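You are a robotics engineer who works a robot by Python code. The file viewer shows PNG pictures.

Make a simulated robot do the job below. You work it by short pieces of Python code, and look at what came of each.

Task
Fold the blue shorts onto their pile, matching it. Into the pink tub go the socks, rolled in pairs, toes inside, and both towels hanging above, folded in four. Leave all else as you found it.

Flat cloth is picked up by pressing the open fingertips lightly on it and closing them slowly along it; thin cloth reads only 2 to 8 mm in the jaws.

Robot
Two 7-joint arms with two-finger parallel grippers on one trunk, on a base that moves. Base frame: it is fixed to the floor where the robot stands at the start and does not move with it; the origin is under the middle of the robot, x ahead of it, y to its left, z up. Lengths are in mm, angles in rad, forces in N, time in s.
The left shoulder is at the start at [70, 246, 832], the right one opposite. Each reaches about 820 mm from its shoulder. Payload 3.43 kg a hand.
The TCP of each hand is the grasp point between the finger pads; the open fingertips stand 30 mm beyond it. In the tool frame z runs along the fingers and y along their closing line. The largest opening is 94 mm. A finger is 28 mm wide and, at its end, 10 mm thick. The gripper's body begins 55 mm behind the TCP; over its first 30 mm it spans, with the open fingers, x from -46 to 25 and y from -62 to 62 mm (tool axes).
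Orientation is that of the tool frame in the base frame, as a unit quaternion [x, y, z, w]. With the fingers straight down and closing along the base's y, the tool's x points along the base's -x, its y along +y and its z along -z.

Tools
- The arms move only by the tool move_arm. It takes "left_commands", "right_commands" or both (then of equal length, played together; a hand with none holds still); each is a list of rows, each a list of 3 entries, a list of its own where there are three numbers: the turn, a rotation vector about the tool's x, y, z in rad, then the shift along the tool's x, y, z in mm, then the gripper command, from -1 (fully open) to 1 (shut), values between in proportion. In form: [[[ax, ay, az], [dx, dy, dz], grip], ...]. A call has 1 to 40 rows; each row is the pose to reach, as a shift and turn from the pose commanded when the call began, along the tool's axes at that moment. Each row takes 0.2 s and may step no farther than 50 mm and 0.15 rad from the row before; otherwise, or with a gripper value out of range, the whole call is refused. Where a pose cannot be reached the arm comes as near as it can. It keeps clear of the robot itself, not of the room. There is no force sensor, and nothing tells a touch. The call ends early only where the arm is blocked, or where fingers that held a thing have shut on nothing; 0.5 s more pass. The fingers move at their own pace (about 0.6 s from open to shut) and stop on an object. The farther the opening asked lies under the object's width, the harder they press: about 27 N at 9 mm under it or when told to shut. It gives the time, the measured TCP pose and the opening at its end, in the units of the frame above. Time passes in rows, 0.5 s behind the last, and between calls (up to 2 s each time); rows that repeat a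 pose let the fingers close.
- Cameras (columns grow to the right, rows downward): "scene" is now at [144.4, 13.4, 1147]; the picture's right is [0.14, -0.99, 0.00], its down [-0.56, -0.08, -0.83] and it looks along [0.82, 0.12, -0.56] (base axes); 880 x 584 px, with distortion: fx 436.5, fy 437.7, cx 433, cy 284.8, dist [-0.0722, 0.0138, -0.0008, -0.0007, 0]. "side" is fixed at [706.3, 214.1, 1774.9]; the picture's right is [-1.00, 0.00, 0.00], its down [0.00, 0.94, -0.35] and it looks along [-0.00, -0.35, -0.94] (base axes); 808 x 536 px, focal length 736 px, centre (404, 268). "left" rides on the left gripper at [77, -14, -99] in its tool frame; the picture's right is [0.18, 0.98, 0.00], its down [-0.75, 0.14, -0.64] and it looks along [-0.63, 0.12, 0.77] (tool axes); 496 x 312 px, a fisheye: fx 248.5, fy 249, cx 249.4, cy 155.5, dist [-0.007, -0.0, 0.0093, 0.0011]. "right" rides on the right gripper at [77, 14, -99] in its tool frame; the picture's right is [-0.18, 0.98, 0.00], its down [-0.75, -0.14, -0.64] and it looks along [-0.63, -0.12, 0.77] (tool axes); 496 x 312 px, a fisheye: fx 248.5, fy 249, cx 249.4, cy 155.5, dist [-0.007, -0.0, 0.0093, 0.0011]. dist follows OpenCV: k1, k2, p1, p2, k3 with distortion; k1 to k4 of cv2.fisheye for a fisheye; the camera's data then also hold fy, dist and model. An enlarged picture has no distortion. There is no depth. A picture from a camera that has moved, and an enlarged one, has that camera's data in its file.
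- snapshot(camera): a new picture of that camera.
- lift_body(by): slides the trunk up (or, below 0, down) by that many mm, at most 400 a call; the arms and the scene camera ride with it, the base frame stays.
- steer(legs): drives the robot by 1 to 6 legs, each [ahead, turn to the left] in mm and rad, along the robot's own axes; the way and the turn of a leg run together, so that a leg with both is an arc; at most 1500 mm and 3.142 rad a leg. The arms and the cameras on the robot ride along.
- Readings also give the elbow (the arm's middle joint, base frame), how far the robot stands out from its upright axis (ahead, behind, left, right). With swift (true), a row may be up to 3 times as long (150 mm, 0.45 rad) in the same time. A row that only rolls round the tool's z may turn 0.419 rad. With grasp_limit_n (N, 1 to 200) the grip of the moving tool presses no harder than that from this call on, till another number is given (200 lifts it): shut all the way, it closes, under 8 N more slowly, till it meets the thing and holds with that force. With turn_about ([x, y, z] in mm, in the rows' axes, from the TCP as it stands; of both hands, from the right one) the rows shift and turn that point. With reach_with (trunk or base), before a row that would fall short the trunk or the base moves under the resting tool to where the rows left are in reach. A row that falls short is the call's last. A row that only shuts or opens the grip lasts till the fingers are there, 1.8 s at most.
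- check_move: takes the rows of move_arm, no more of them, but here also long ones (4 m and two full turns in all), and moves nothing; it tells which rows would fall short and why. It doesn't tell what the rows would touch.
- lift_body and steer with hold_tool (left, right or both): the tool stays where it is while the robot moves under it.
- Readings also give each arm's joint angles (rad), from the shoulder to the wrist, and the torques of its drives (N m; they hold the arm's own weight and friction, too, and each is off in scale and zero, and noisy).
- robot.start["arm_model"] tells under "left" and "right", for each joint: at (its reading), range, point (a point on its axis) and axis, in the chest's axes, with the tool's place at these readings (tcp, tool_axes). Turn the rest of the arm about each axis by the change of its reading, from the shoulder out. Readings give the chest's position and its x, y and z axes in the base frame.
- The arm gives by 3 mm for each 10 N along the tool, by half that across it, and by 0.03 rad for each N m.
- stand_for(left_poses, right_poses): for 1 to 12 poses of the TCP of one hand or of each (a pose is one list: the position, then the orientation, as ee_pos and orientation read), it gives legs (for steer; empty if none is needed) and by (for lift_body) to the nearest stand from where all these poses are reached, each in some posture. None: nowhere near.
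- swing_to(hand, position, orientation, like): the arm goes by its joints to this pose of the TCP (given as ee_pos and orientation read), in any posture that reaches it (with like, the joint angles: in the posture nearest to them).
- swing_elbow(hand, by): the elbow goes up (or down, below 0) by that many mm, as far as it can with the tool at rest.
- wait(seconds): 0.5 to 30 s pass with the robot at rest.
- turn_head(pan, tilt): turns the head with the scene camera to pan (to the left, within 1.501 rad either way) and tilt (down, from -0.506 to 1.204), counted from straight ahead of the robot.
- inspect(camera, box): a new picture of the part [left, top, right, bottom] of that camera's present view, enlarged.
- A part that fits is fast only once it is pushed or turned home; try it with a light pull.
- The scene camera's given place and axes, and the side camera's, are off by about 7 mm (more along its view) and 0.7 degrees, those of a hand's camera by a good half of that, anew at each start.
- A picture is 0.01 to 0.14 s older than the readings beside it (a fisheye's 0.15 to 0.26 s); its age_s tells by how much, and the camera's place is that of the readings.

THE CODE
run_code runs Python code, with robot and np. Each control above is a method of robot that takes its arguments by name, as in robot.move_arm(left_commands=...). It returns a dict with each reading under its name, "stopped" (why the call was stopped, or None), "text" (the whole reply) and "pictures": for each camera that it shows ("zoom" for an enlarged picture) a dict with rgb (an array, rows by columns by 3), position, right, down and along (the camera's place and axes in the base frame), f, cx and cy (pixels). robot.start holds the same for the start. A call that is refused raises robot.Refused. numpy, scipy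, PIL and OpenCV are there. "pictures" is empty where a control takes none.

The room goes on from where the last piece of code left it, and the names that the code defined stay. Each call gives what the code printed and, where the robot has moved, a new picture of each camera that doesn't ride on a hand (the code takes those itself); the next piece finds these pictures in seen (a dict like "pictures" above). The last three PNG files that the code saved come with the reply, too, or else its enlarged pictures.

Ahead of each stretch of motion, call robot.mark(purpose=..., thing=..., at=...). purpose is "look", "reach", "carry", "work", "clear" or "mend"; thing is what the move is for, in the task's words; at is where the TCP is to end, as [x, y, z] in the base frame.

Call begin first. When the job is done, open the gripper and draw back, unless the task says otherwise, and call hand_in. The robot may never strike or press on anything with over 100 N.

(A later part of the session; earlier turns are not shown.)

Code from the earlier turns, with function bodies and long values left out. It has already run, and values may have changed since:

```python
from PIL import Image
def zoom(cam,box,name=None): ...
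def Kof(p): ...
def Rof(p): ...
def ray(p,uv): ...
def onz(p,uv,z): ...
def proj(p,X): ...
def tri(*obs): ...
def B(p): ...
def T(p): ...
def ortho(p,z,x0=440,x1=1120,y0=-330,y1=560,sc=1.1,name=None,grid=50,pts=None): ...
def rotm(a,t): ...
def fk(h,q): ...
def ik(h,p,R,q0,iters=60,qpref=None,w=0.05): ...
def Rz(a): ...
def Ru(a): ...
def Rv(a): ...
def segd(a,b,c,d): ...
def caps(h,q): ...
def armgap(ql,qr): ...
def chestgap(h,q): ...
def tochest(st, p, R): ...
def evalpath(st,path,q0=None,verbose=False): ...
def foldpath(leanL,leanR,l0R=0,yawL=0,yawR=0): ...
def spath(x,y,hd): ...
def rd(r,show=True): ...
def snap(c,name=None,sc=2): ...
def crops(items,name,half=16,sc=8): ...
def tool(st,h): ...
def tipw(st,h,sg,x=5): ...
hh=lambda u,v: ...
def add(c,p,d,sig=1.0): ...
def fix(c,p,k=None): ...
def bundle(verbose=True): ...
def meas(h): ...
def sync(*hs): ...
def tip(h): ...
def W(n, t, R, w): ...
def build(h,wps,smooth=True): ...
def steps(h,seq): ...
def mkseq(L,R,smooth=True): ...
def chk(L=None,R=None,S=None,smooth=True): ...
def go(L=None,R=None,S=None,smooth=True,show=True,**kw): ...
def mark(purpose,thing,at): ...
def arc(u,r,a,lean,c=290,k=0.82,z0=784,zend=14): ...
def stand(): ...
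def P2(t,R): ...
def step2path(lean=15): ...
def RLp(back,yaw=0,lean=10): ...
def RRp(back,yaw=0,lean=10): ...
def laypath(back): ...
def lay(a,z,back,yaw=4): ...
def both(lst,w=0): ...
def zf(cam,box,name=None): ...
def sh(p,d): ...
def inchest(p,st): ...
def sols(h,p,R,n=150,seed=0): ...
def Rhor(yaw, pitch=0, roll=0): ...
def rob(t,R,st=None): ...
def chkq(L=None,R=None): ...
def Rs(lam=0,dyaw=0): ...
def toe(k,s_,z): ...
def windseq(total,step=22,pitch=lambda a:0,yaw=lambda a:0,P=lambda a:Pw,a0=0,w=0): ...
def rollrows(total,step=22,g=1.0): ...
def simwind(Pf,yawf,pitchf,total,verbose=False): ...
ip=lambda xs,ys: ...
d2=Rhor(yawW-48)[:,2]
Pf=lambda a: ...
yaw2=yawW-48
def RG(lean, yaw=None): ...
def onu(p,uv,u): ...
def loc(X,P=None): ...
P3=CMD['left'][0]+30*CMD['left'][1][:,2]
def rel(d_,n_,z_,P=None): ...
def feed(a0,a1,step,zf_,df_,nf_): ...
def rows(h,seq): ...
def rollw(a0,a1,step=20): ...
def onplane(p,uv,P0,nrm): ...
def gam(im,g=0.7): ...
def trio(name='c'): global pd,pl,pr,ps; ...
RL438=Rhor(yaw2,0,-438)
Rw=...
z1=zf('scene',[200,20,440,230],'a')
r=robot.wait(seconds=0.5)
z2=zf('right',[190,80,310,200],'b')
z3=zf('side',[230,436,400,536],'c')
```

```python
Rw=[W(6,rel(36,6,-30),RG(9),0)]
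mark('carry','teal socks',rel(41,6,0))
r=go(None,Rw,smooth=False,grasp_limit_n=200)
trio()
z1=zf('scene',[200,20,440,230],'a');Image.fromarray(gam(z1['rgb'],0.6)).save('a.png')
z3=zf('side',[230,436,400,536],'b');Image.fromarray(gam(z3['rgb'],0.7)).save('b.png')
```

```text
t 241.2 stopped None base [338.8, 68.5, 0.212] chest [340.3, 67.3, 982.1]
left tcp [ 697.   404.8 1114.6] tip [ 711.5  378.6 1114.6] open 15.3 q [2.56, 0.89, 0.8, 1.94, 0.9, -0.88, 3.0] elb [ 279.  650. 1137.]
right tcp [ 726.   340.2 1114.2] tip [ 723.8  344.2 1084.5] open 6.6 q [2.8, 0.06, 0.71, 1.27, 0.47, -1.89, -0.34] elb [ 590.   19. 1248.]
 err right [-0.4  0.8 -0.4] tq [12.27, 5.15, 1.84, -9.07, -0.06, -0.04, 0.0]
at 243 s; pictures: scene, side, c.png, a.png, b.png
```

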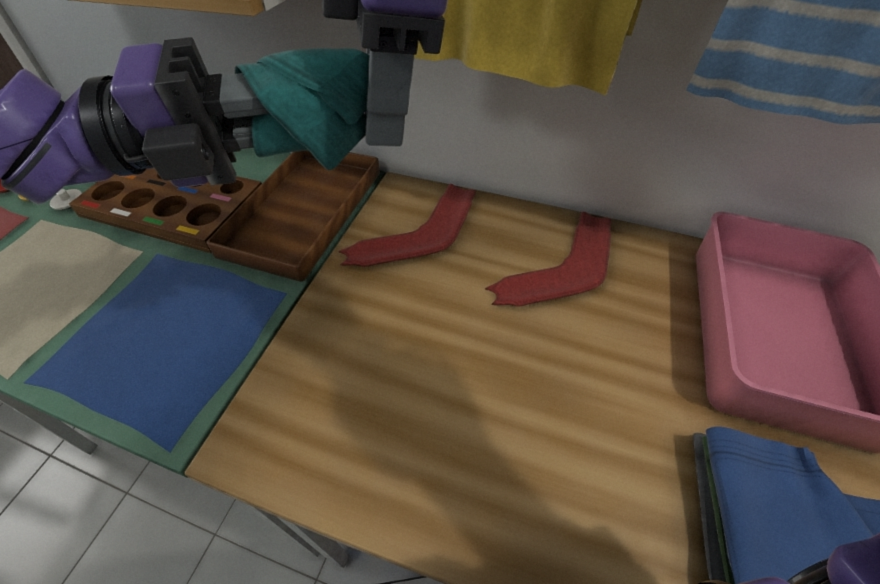

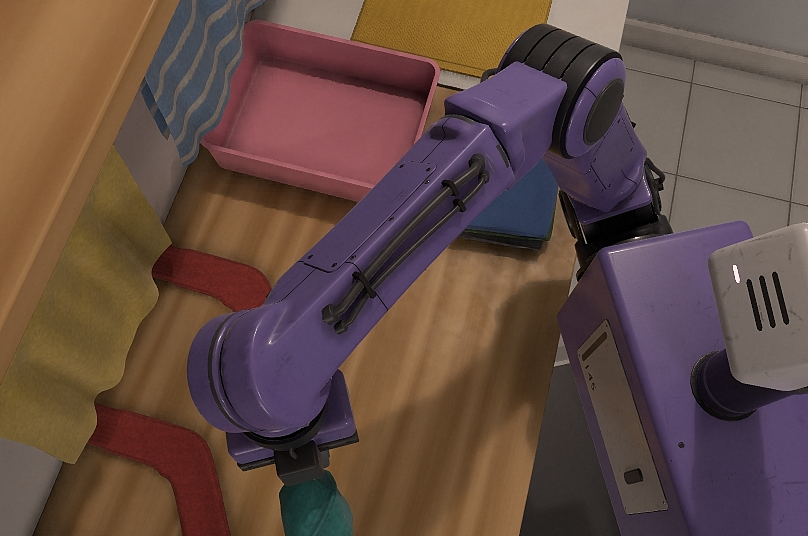

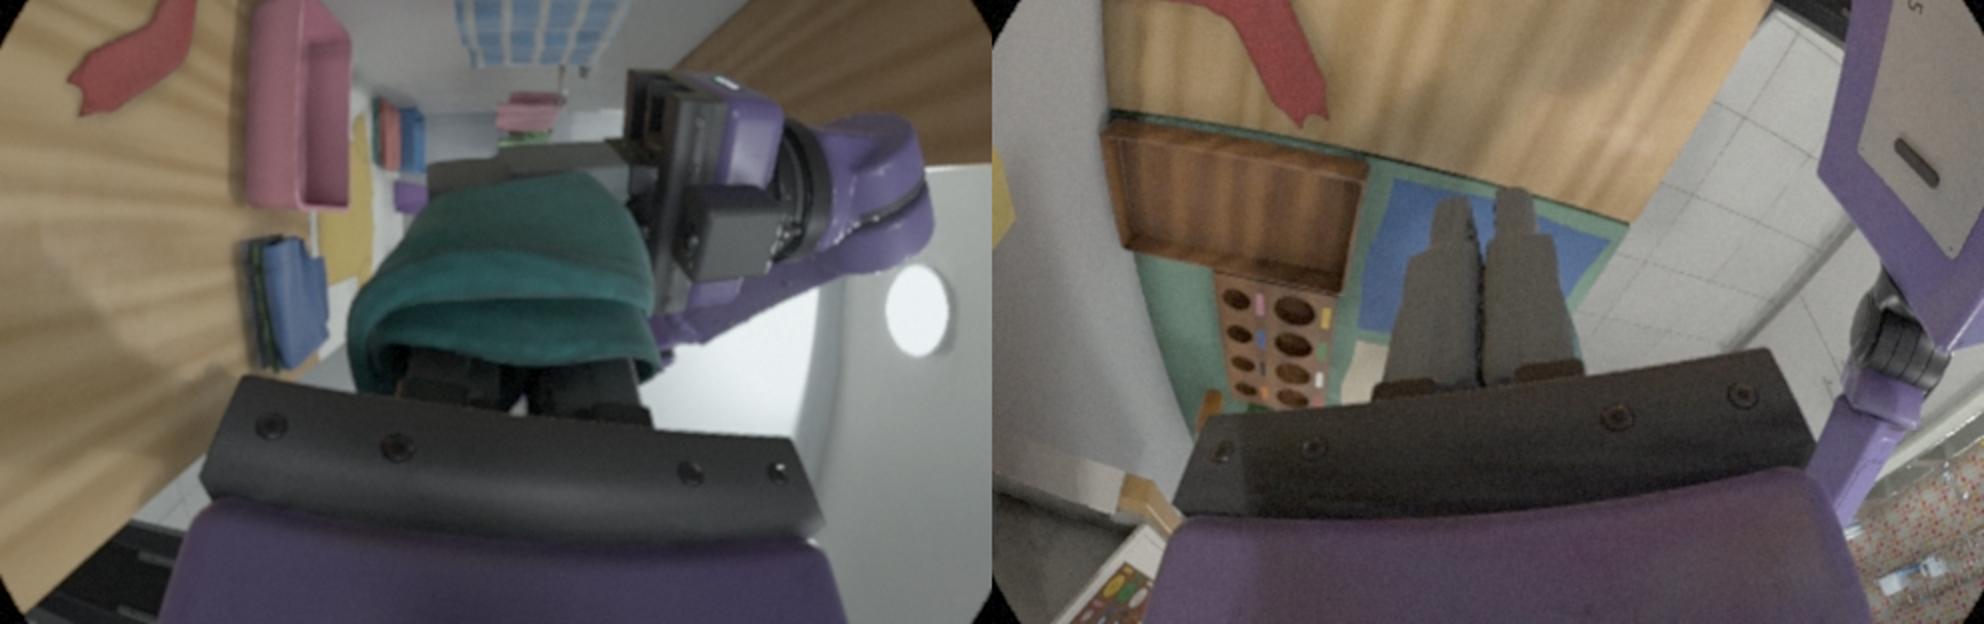

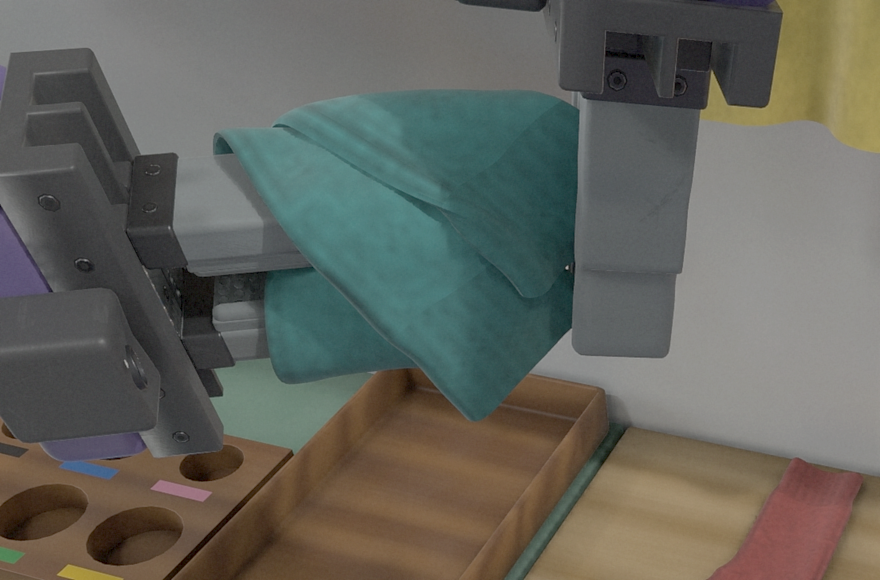

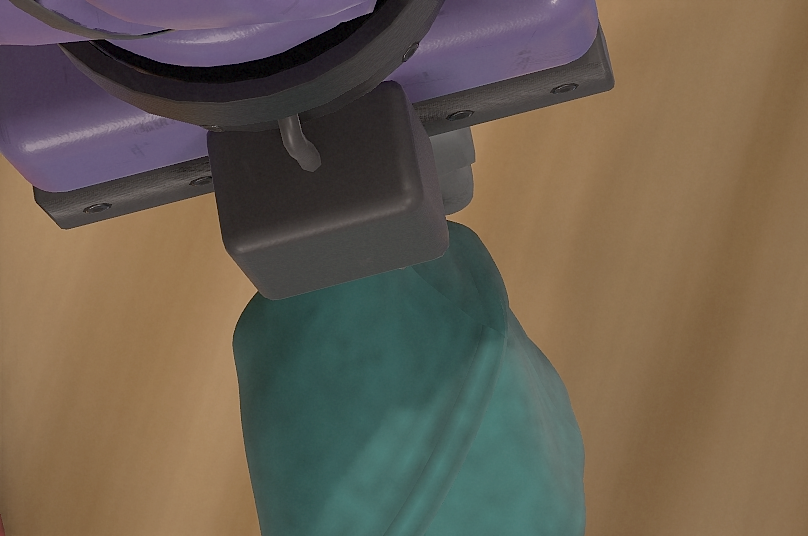

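```python
Lw=[W(2,P3,RL438,0),W(2,P3,RL438,0)]+rollw(438,50,22)
Rw=[W(2,rel(30,12,-34),RG(9),0),W(2,rel(34,12,-34),RG(12),50),W(5,rel(75,15,-40),RG(45),60),W(8,rel(70,18,-45),RG(90),60)]
S={'left':build('left',Lw,False),'right':build('right',Rw,True)}
n=max(len(v) for v in S.values())
for h in S: S[h]+=[S[h][-1]]*(n-len(S[h]))
r=chk(S=S)
if 'every row' in r['text']:
    mark('mend','teal socks',P3-30*d2)
    r=go(S=S,grasp_limit_n=200)
    trio()
    z1=zf('scene',[200,50,440,330],'a');Image.fromarray(gam(z1['rgb'],0.6)).save('a.png')
    z2=zf('right',[140,20,360,230],'b');Image.fromarray(gam(z2['rgb'],0.6)).resize((992,992)).save('b.png')
```

```text
{'left': (22, (np.float64(0.0), 0.376)), 'right': (22, (np.float64(14.8), 0.115))}
every row is in reach
t 249.6 stopped None base [338.8, 68.5, 0.212] chest [340.3, 67.3, 979.8]
left tcp [ 697.2  404.6 1115.1] tip [ 711.6  378.3 1115.1] open 8.8 q [1.34, 0.93, 2.24, 1.93, -0.38, -0.86, -2.82] elb [334. 685. 954.]
right tcp [ 744.9  281.5 1069.8] tip [ 730.4  307.8 1069.7] open 61.2 q [2.27, 1.09, 1.04, 1.98, 0.58, -0.94, -1.35] elb [ 711. -197. 1068.]
 err left [-0.3  0.3  0.1] tq [11.29, -0.27, 9.18, -0.5, 0.52, 0.8, -0.11]
 err right [ 0.4 -0.2 -0.2] tq [12.19, -2.75, 8.4, -4.26, 0.59, 0.25, 0.02]
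at 251 s; pictures: scene, side, c.png, a.png, b.png
```

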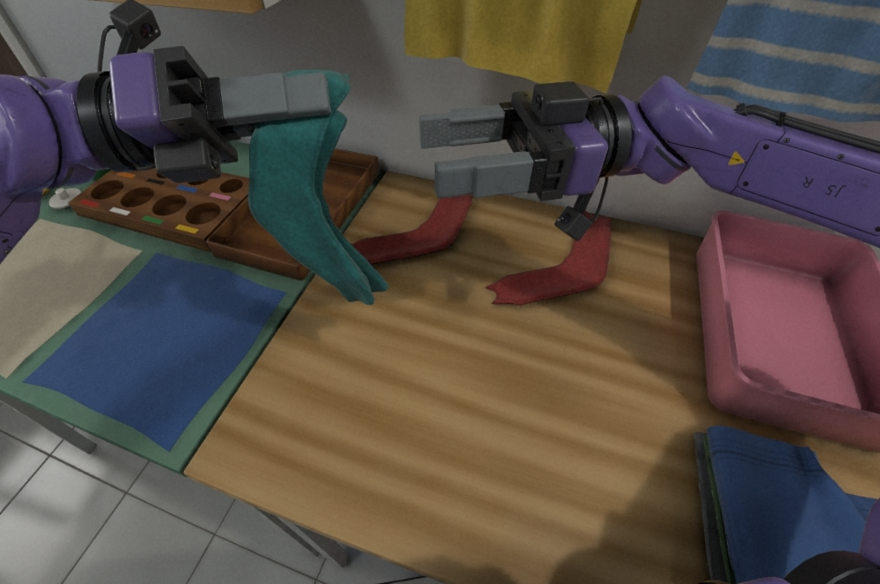

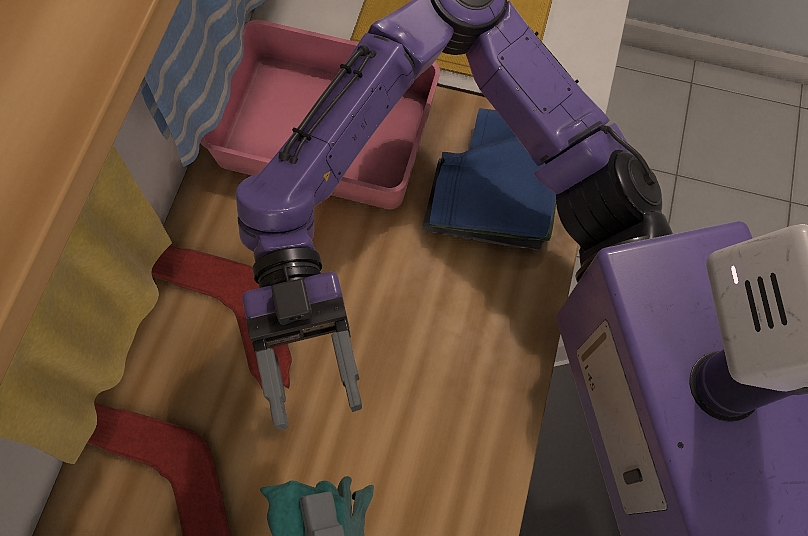

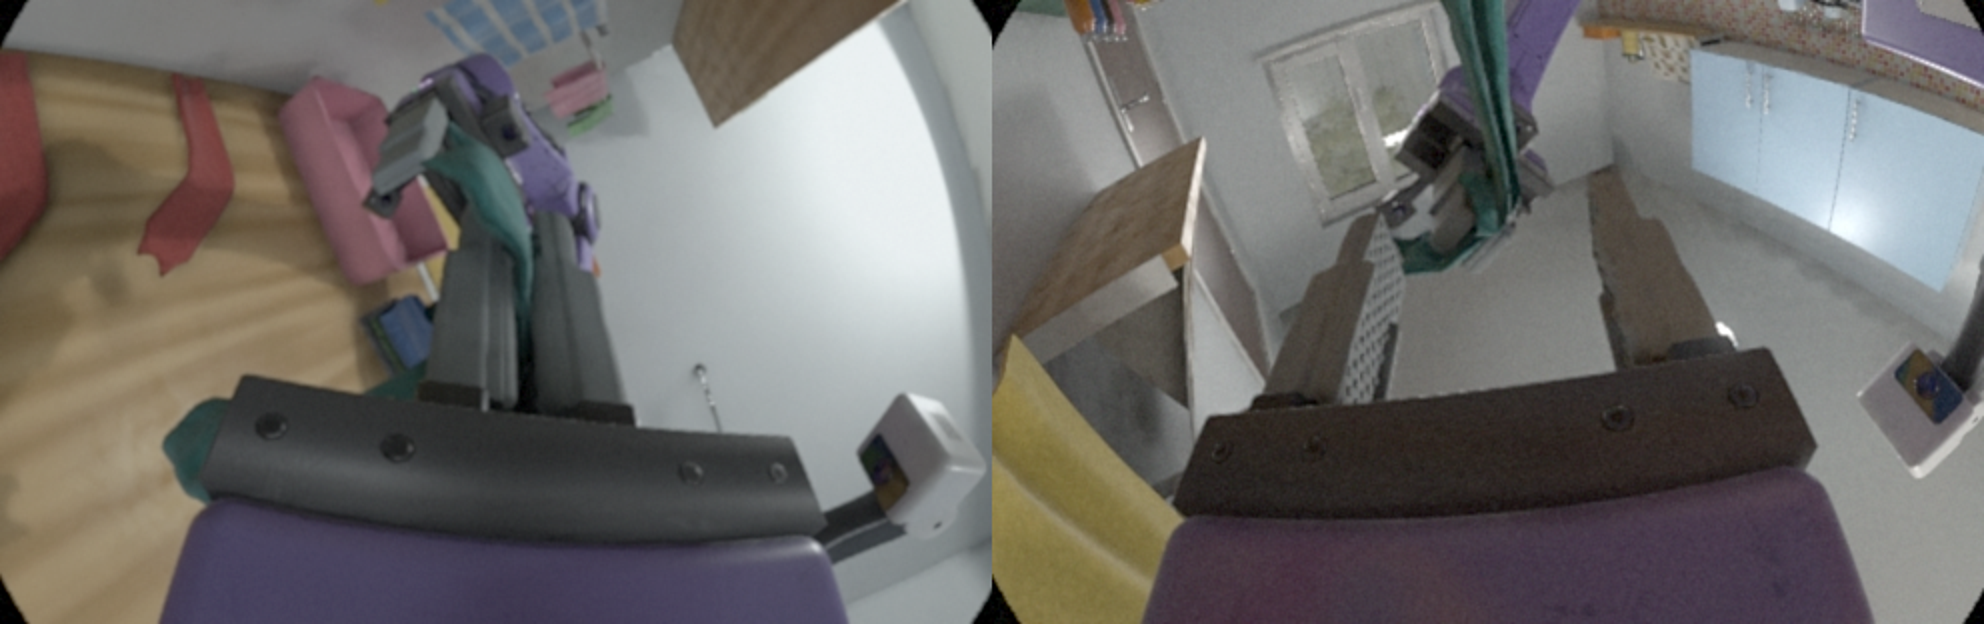

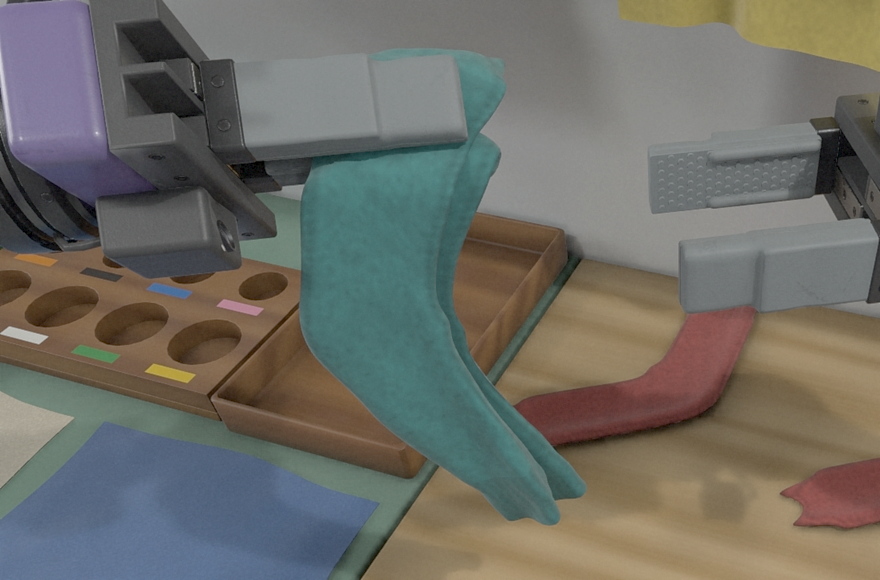

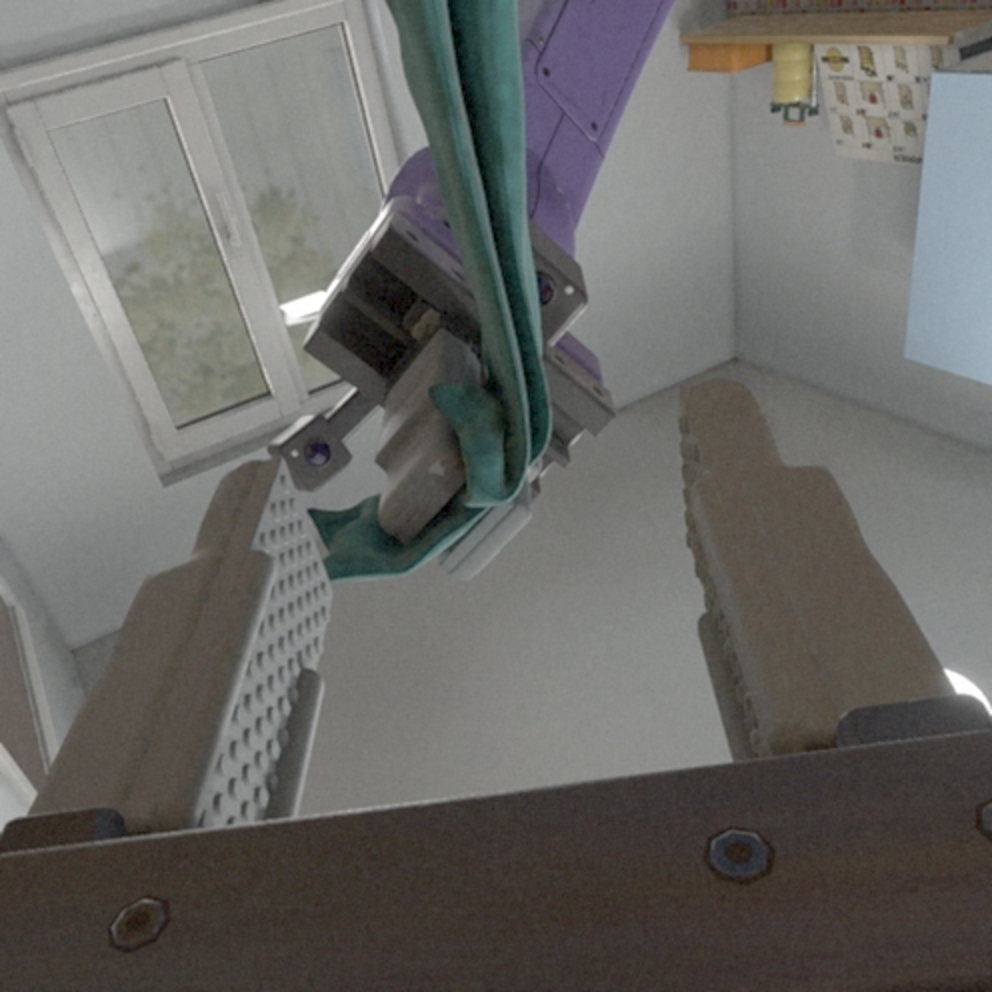

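```python
R50=Rhor(yaw2,0,-50)
Rw=[W(4,rel(-52,18,-43),RG(90),58),W(3,rel(-52,18,-43),RG(90),10),W(1,rel(-52,18,-43),RG(90),0)]
r=chk(None,Rw,smooth=False)
mark('mend','teal socks',rel(-22,18,-43))
r=go(None,Rw,smooth=False)
if 3<r['right_opening']<10:
    Lw=[W(1,P3,R50,20),W(1,P3,R50,20),W(5,P3,R50,20),W(1,P3,R50,0)]
    Rw=[W(2,rel(-52,18,-43),RG(90),0),W(4,rel(-25,18,-43),RG(90),0),W(2,rel(-25,18,-43),RG(90),0)]
    mark('mend','teal socks',rel(5,18,-43))
    r=go(Lw,Rw,smooth=False)
trio()
z1=zf('scene',[200,20,440,230],'a');Image.fromarray(gam(z1['rgb'],0.6)).save('a.png')
z3=zf('side',[230,436,400,536],'b');Image.fromarray(gam(z3['rgb'],0.7)).save('b.png')
```

```text
{'right': (8, (np.float64(30.5), 0.0))}
every row is in reach
t 258.9 stopped None base [338.8, 68.5, 0.212] chest [340.4, 67.4, 979.8]
left tcp [ 697.3  404.7 1115.1] tip [ 711.7  378.4 1115.1] open 8.8 q [1.34, 0.93, 2.24, 1.93, -0.38, -0.86, -2.82] elb [334. 685. 954.]
right tcp [ 685.9  388.9 1071.7] tip [ 671.3  415.1 1071.8] open 7.9 q [2.12, 0.78, 1.22, 1.95, 0.68, -0.62, -1.59] elb [ 744. -110. 1089.]
 err right [ 0.2  0.3 -0.3] tq [13.81, -0.19, 8.58, -5.07, 0.46, -0.01, 0.05]
t 261.6 stopped None base [338.8, 68.5, 0.212] chest [340.4, 67.4, 979.8]
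left tcp [ 697.6  405.  1114.7] tip [ 712.   378.7 1114.7] open 6.4 q [1.34, 0.93, 2.24, 1.93, -0.38, -0.86, -2.82] elb [334. 685. 954.]
right tcp [ 698.4  365.5 1071.1] tip [ 683.8  391.7 1071.2] open 7.9 q [2.15, 0.86, 1.19, 1.97, 0.66, -0.68, -1.54] elb [ 739. -132. 1086.]
 err left [ 0.1  0.7 -0.3] tq [11.72, 0.03, 8.82, -0.25, 0.45, 0.87, -0.05]
 err right [-0.2  0.5 -0.9] tq [13.57, -0.75, 8.62, -4.97, 0.47, -0.01, 0.06]
at 264 s; pictures: scene, side, c.png, a.png, b.png
```

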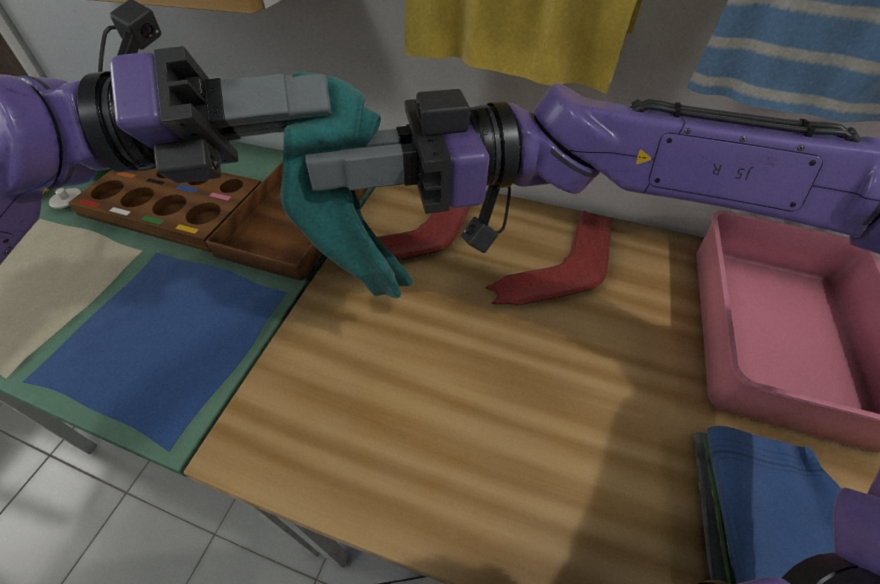

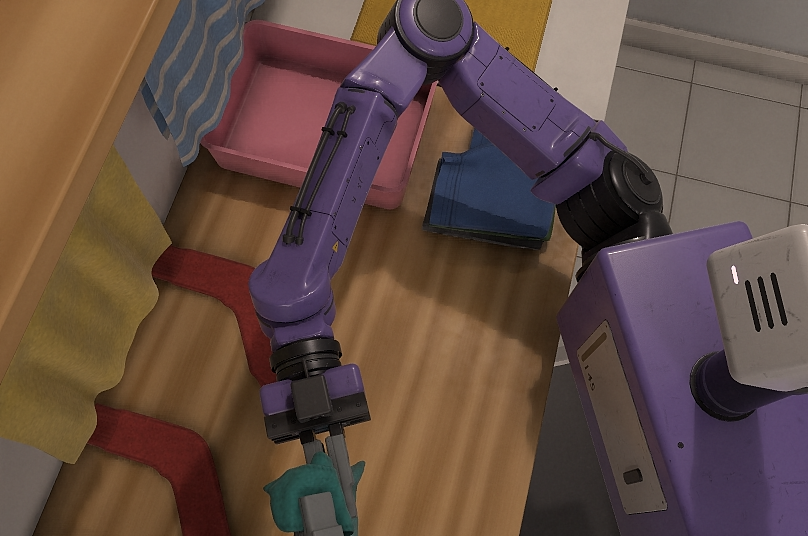

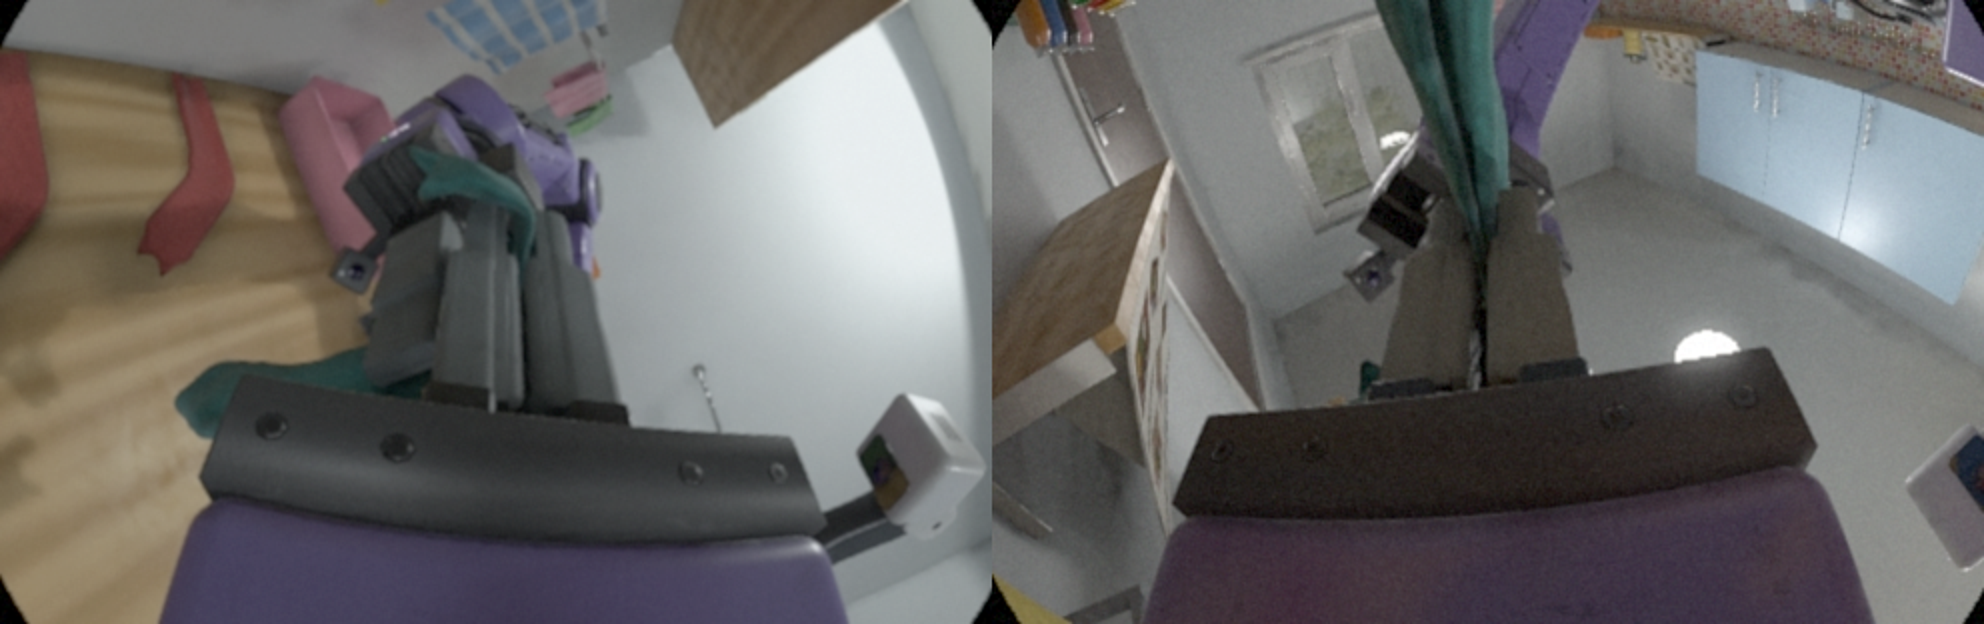

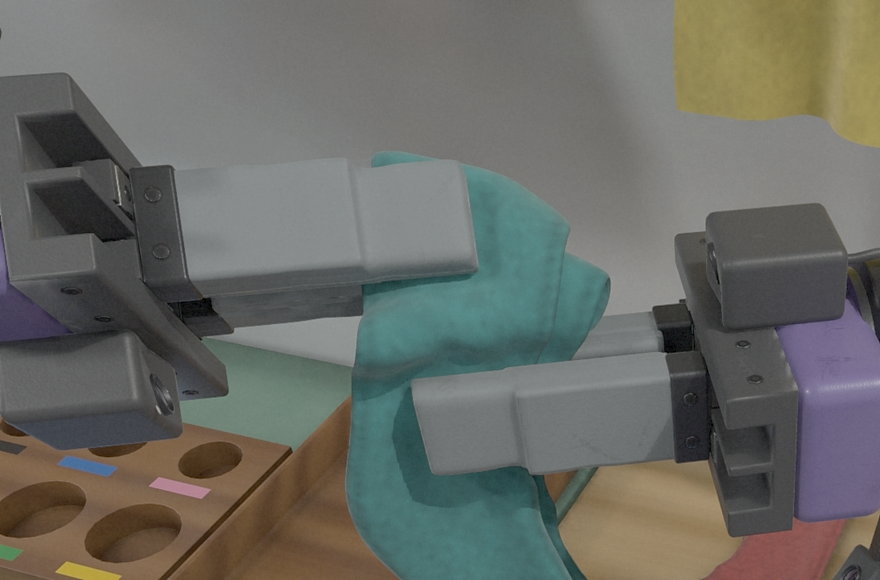

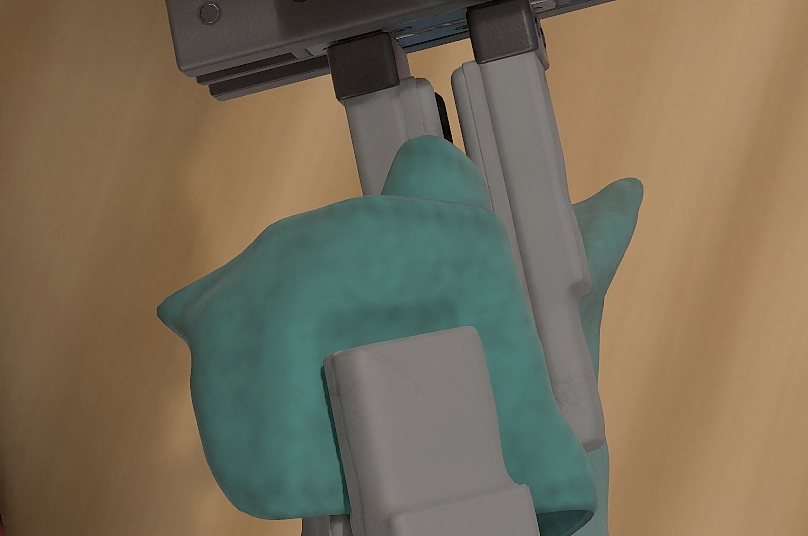

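```python
z1=zf('scene',[265,65,395,165],'a');Image.fromarray(gam(z1['rgb'],0.55)).save('a.png')
z2=zf('left',[170,60,310,210],'b');Image.fromarray(gam(z2['rgb'],0.55)).resize((992,992)).save('b.png')
```

```text
at 264 s; pictures: a.png, b.png
```

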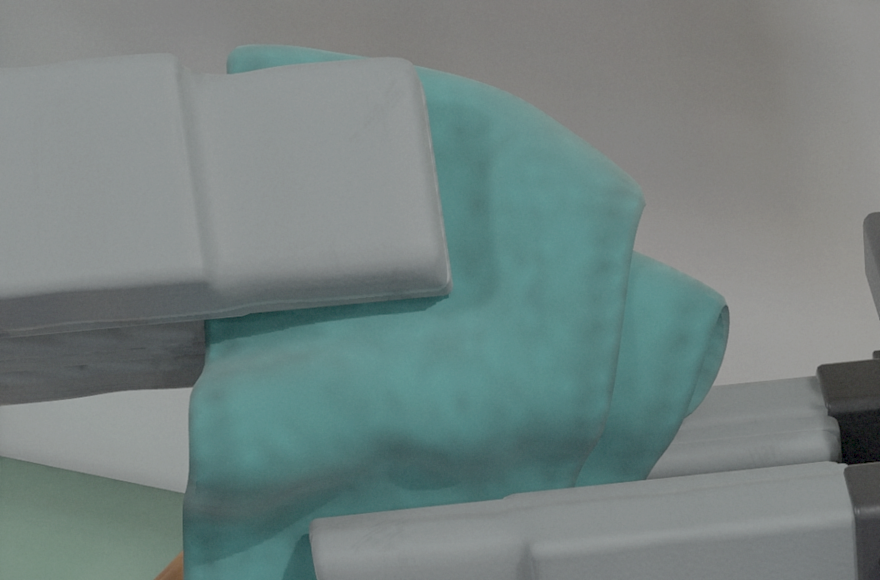

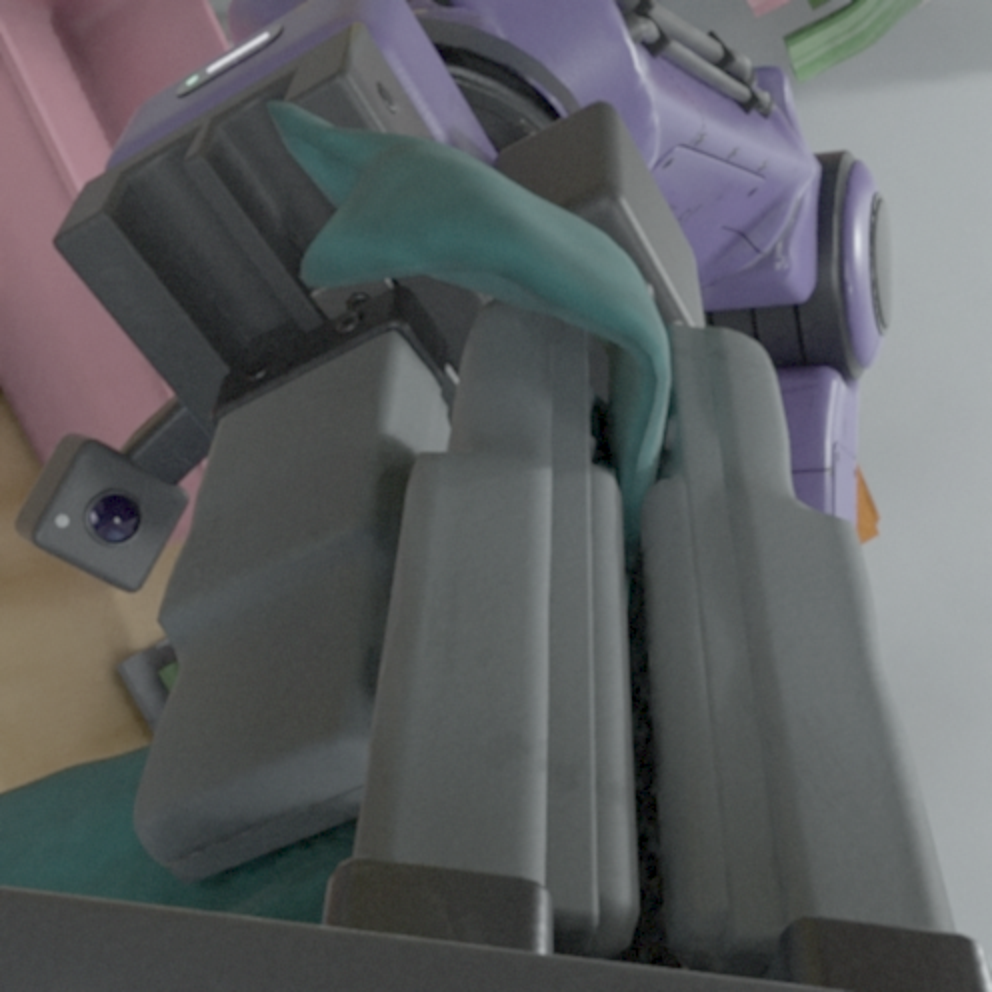

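```python
Rw=[W(2,rel(-25,18,-46),RG(90),44),W(4,rel(-14,18,-140),RG(90),66),W(2,rel(-10,18,-163),RG(90),66)]
r=chk(None,Rw)
mark('reach','teal socks',rel(20,18,-163))
r=go(None,Rw)
trio()
z1=zf('scene',[220,50,460,330],'a');Image.fromarray(gam(z1['rgb'],0.6)).save('a.png')
```

```text
{'right': (8, (np.float64(30.8), 0.0))}
every row is in reach
t 266.8 stopped None base [338.8, 68.5, 0.212] chest [340.4, 67.4, 982.2]
left tcp [ 697.6  405.  1114.7] tip [ 712.   378.7 1114.7] open 6.4 q [1.33, 0.93, 2.24, 1.94, -0.38, -0.86, -2.83] elb [334. 685. 955.]
right tcp [705.4 351.9 951.6] tip [691.  378.2 951.7] open 66.2 q [1.88, 0.91, 1.14, 2.02, 0.66, -0.69, -1.85] elb [ 753. -138. 1031.]
 err right [-0.5  0.1 -0.4] tq [13.97, -0.7, 8.65, -2.9, 0.41, -0.21, 0.12]
at 267 s; pictures: scene, side, c.png, a.png
```

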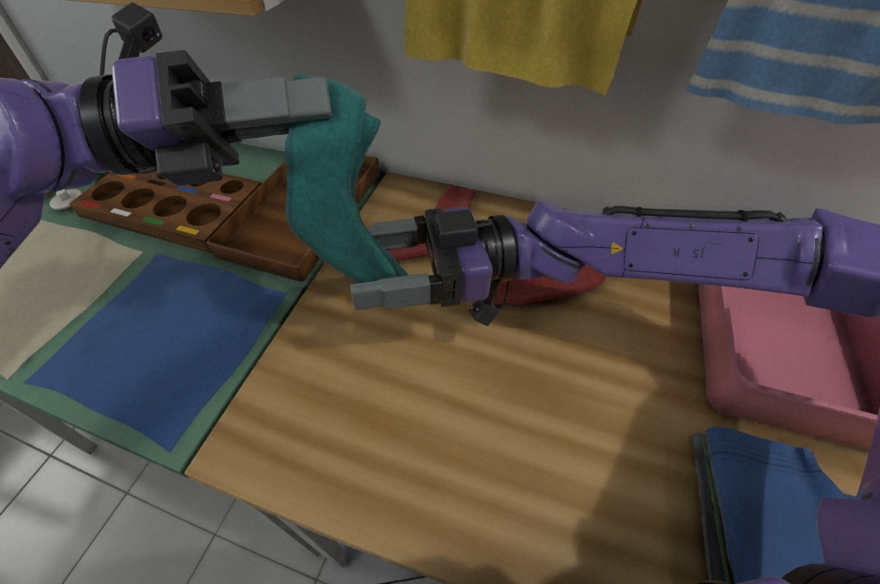

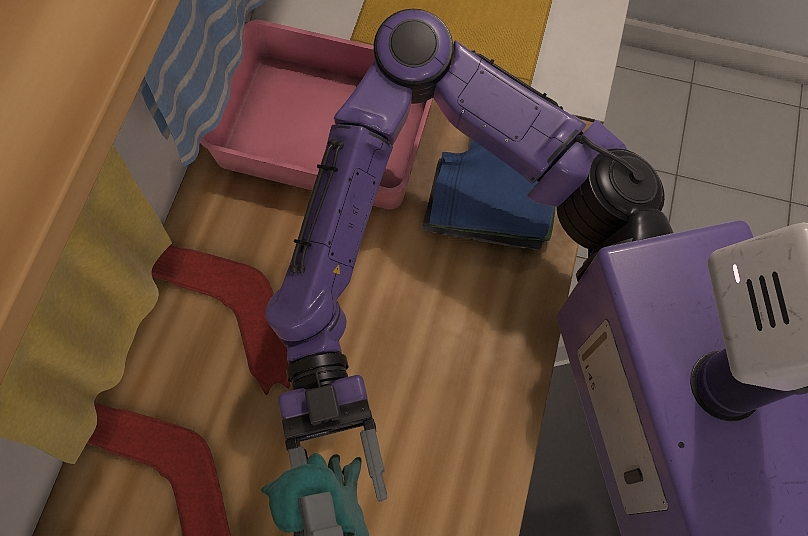

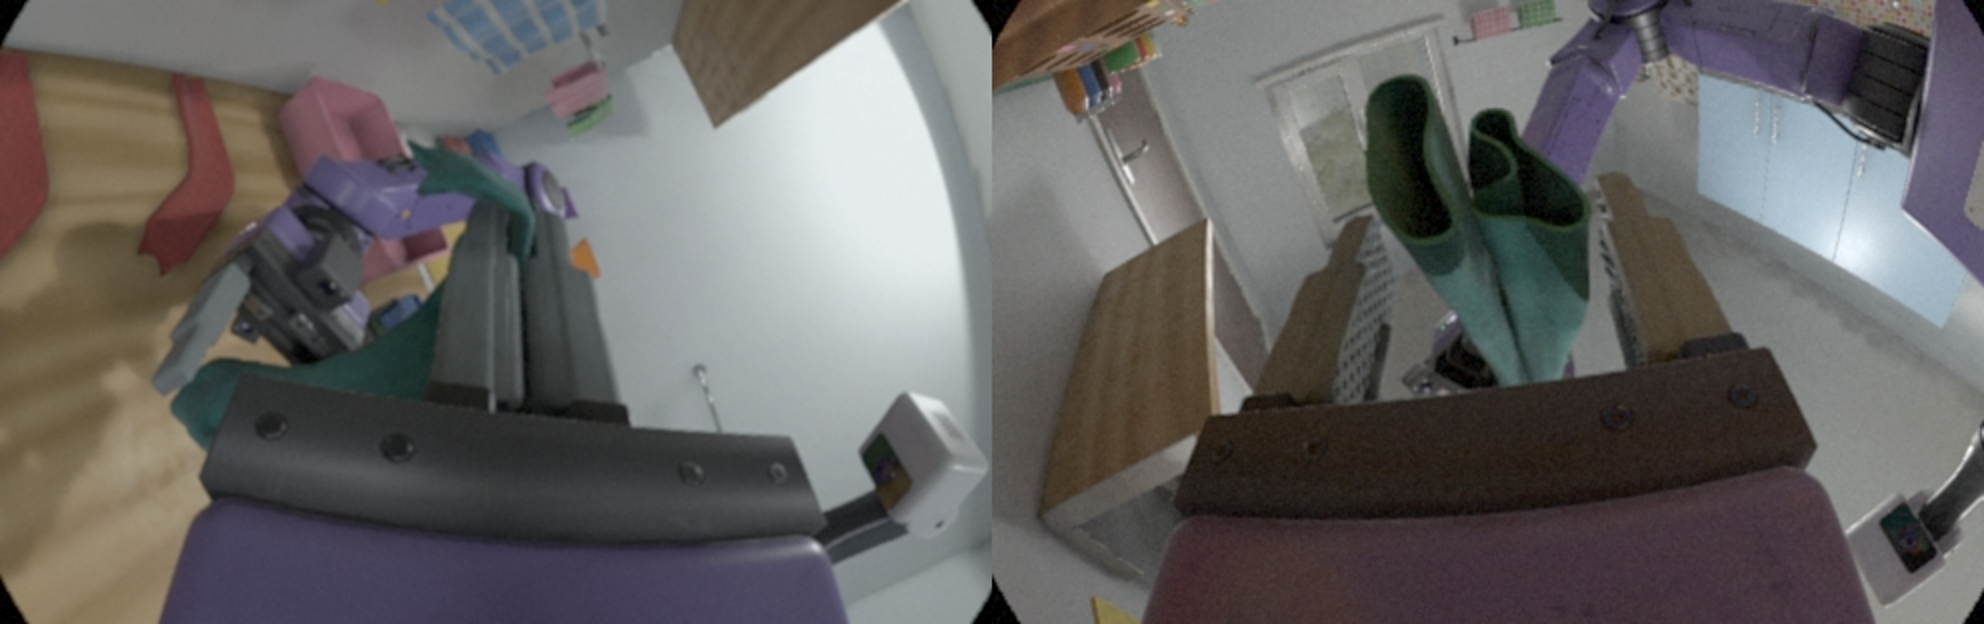

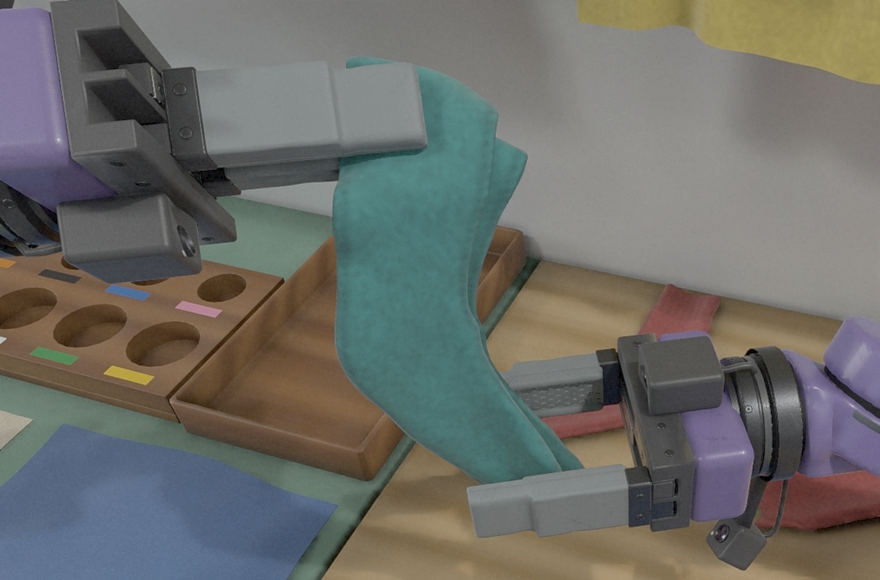

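```python
r=go(None,[W(3,rel(-10,20,-163),RG(90),12),W(1,rel(-10,20,-163),RG(90),0)],smooth=False,show=False);print(r['right_opening'])
zf2=ip([50,90,160,270,360,438],[-163,-159,-136,-100,-70,-44]); df2=ip([50,160,270],[-10,-21,-23]); nf2=ip([50,100,438],[20,21,23])
Lw,Rw=feed(50,230,20,zf2,df2,nf2)
r=chk(Lw,Rw,smooth=False)
def look3(box=[200,20,440,230]):
    global z1,z3
    trio()
    z1=zf('scene',box,'a');Image.fromarray(gam(z1['rgb'],0.6)).save('a.png')
    z3=zf('side',[230,436,400,536],'b');Image.fromarray(gam(z3['rgb'],0.7)).save('b.png')
if 'every row' in r['text']:
    mark('work','teal socks',P3-30*d2)
    r=go(Lw,Rw,smooth=False)
    look3([220,30,460,270])
```

```text
8.2
{'left': (9, (np.float64(0.0), 0.349)), 'right': (9, (np.float64(6.9), 0.0))}
every row is in reach
t 270.7 stopped None base [338.8, 68.5, 0.212] chest [340.4, 67.4, 982.9]
left tcp [ 697.5  404.3 1114.7] tip [ 712.   378.1 1114.7] open 6.2 q [1.95, 1.05, 1.52, 1.94, 0.22, -0.75, -0.19] elb [ 298.  686. 1045.]
right tcp [ 696.5  360.6 1001.7] tip [ 682.1  386.9 1001.8] open 8.1 q [1.99, 0.89, 1.17, 2.04, 0.66, -0.65, -1.75] elb [ 749. -136. 1054.]
 err left [-0.   0.1 -0.3] tq [12.17, -2.73, 10.13, -3.0, 1.0, 0.78, 0.15]
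 err right [-0.2 -0.1 -0.2] tq [12.62, -0.75, 7.51, -3.67, 0.2, -0.09, 0.05]
at 273 s; pictures: scene, side, c.png, a.png, b.png
```

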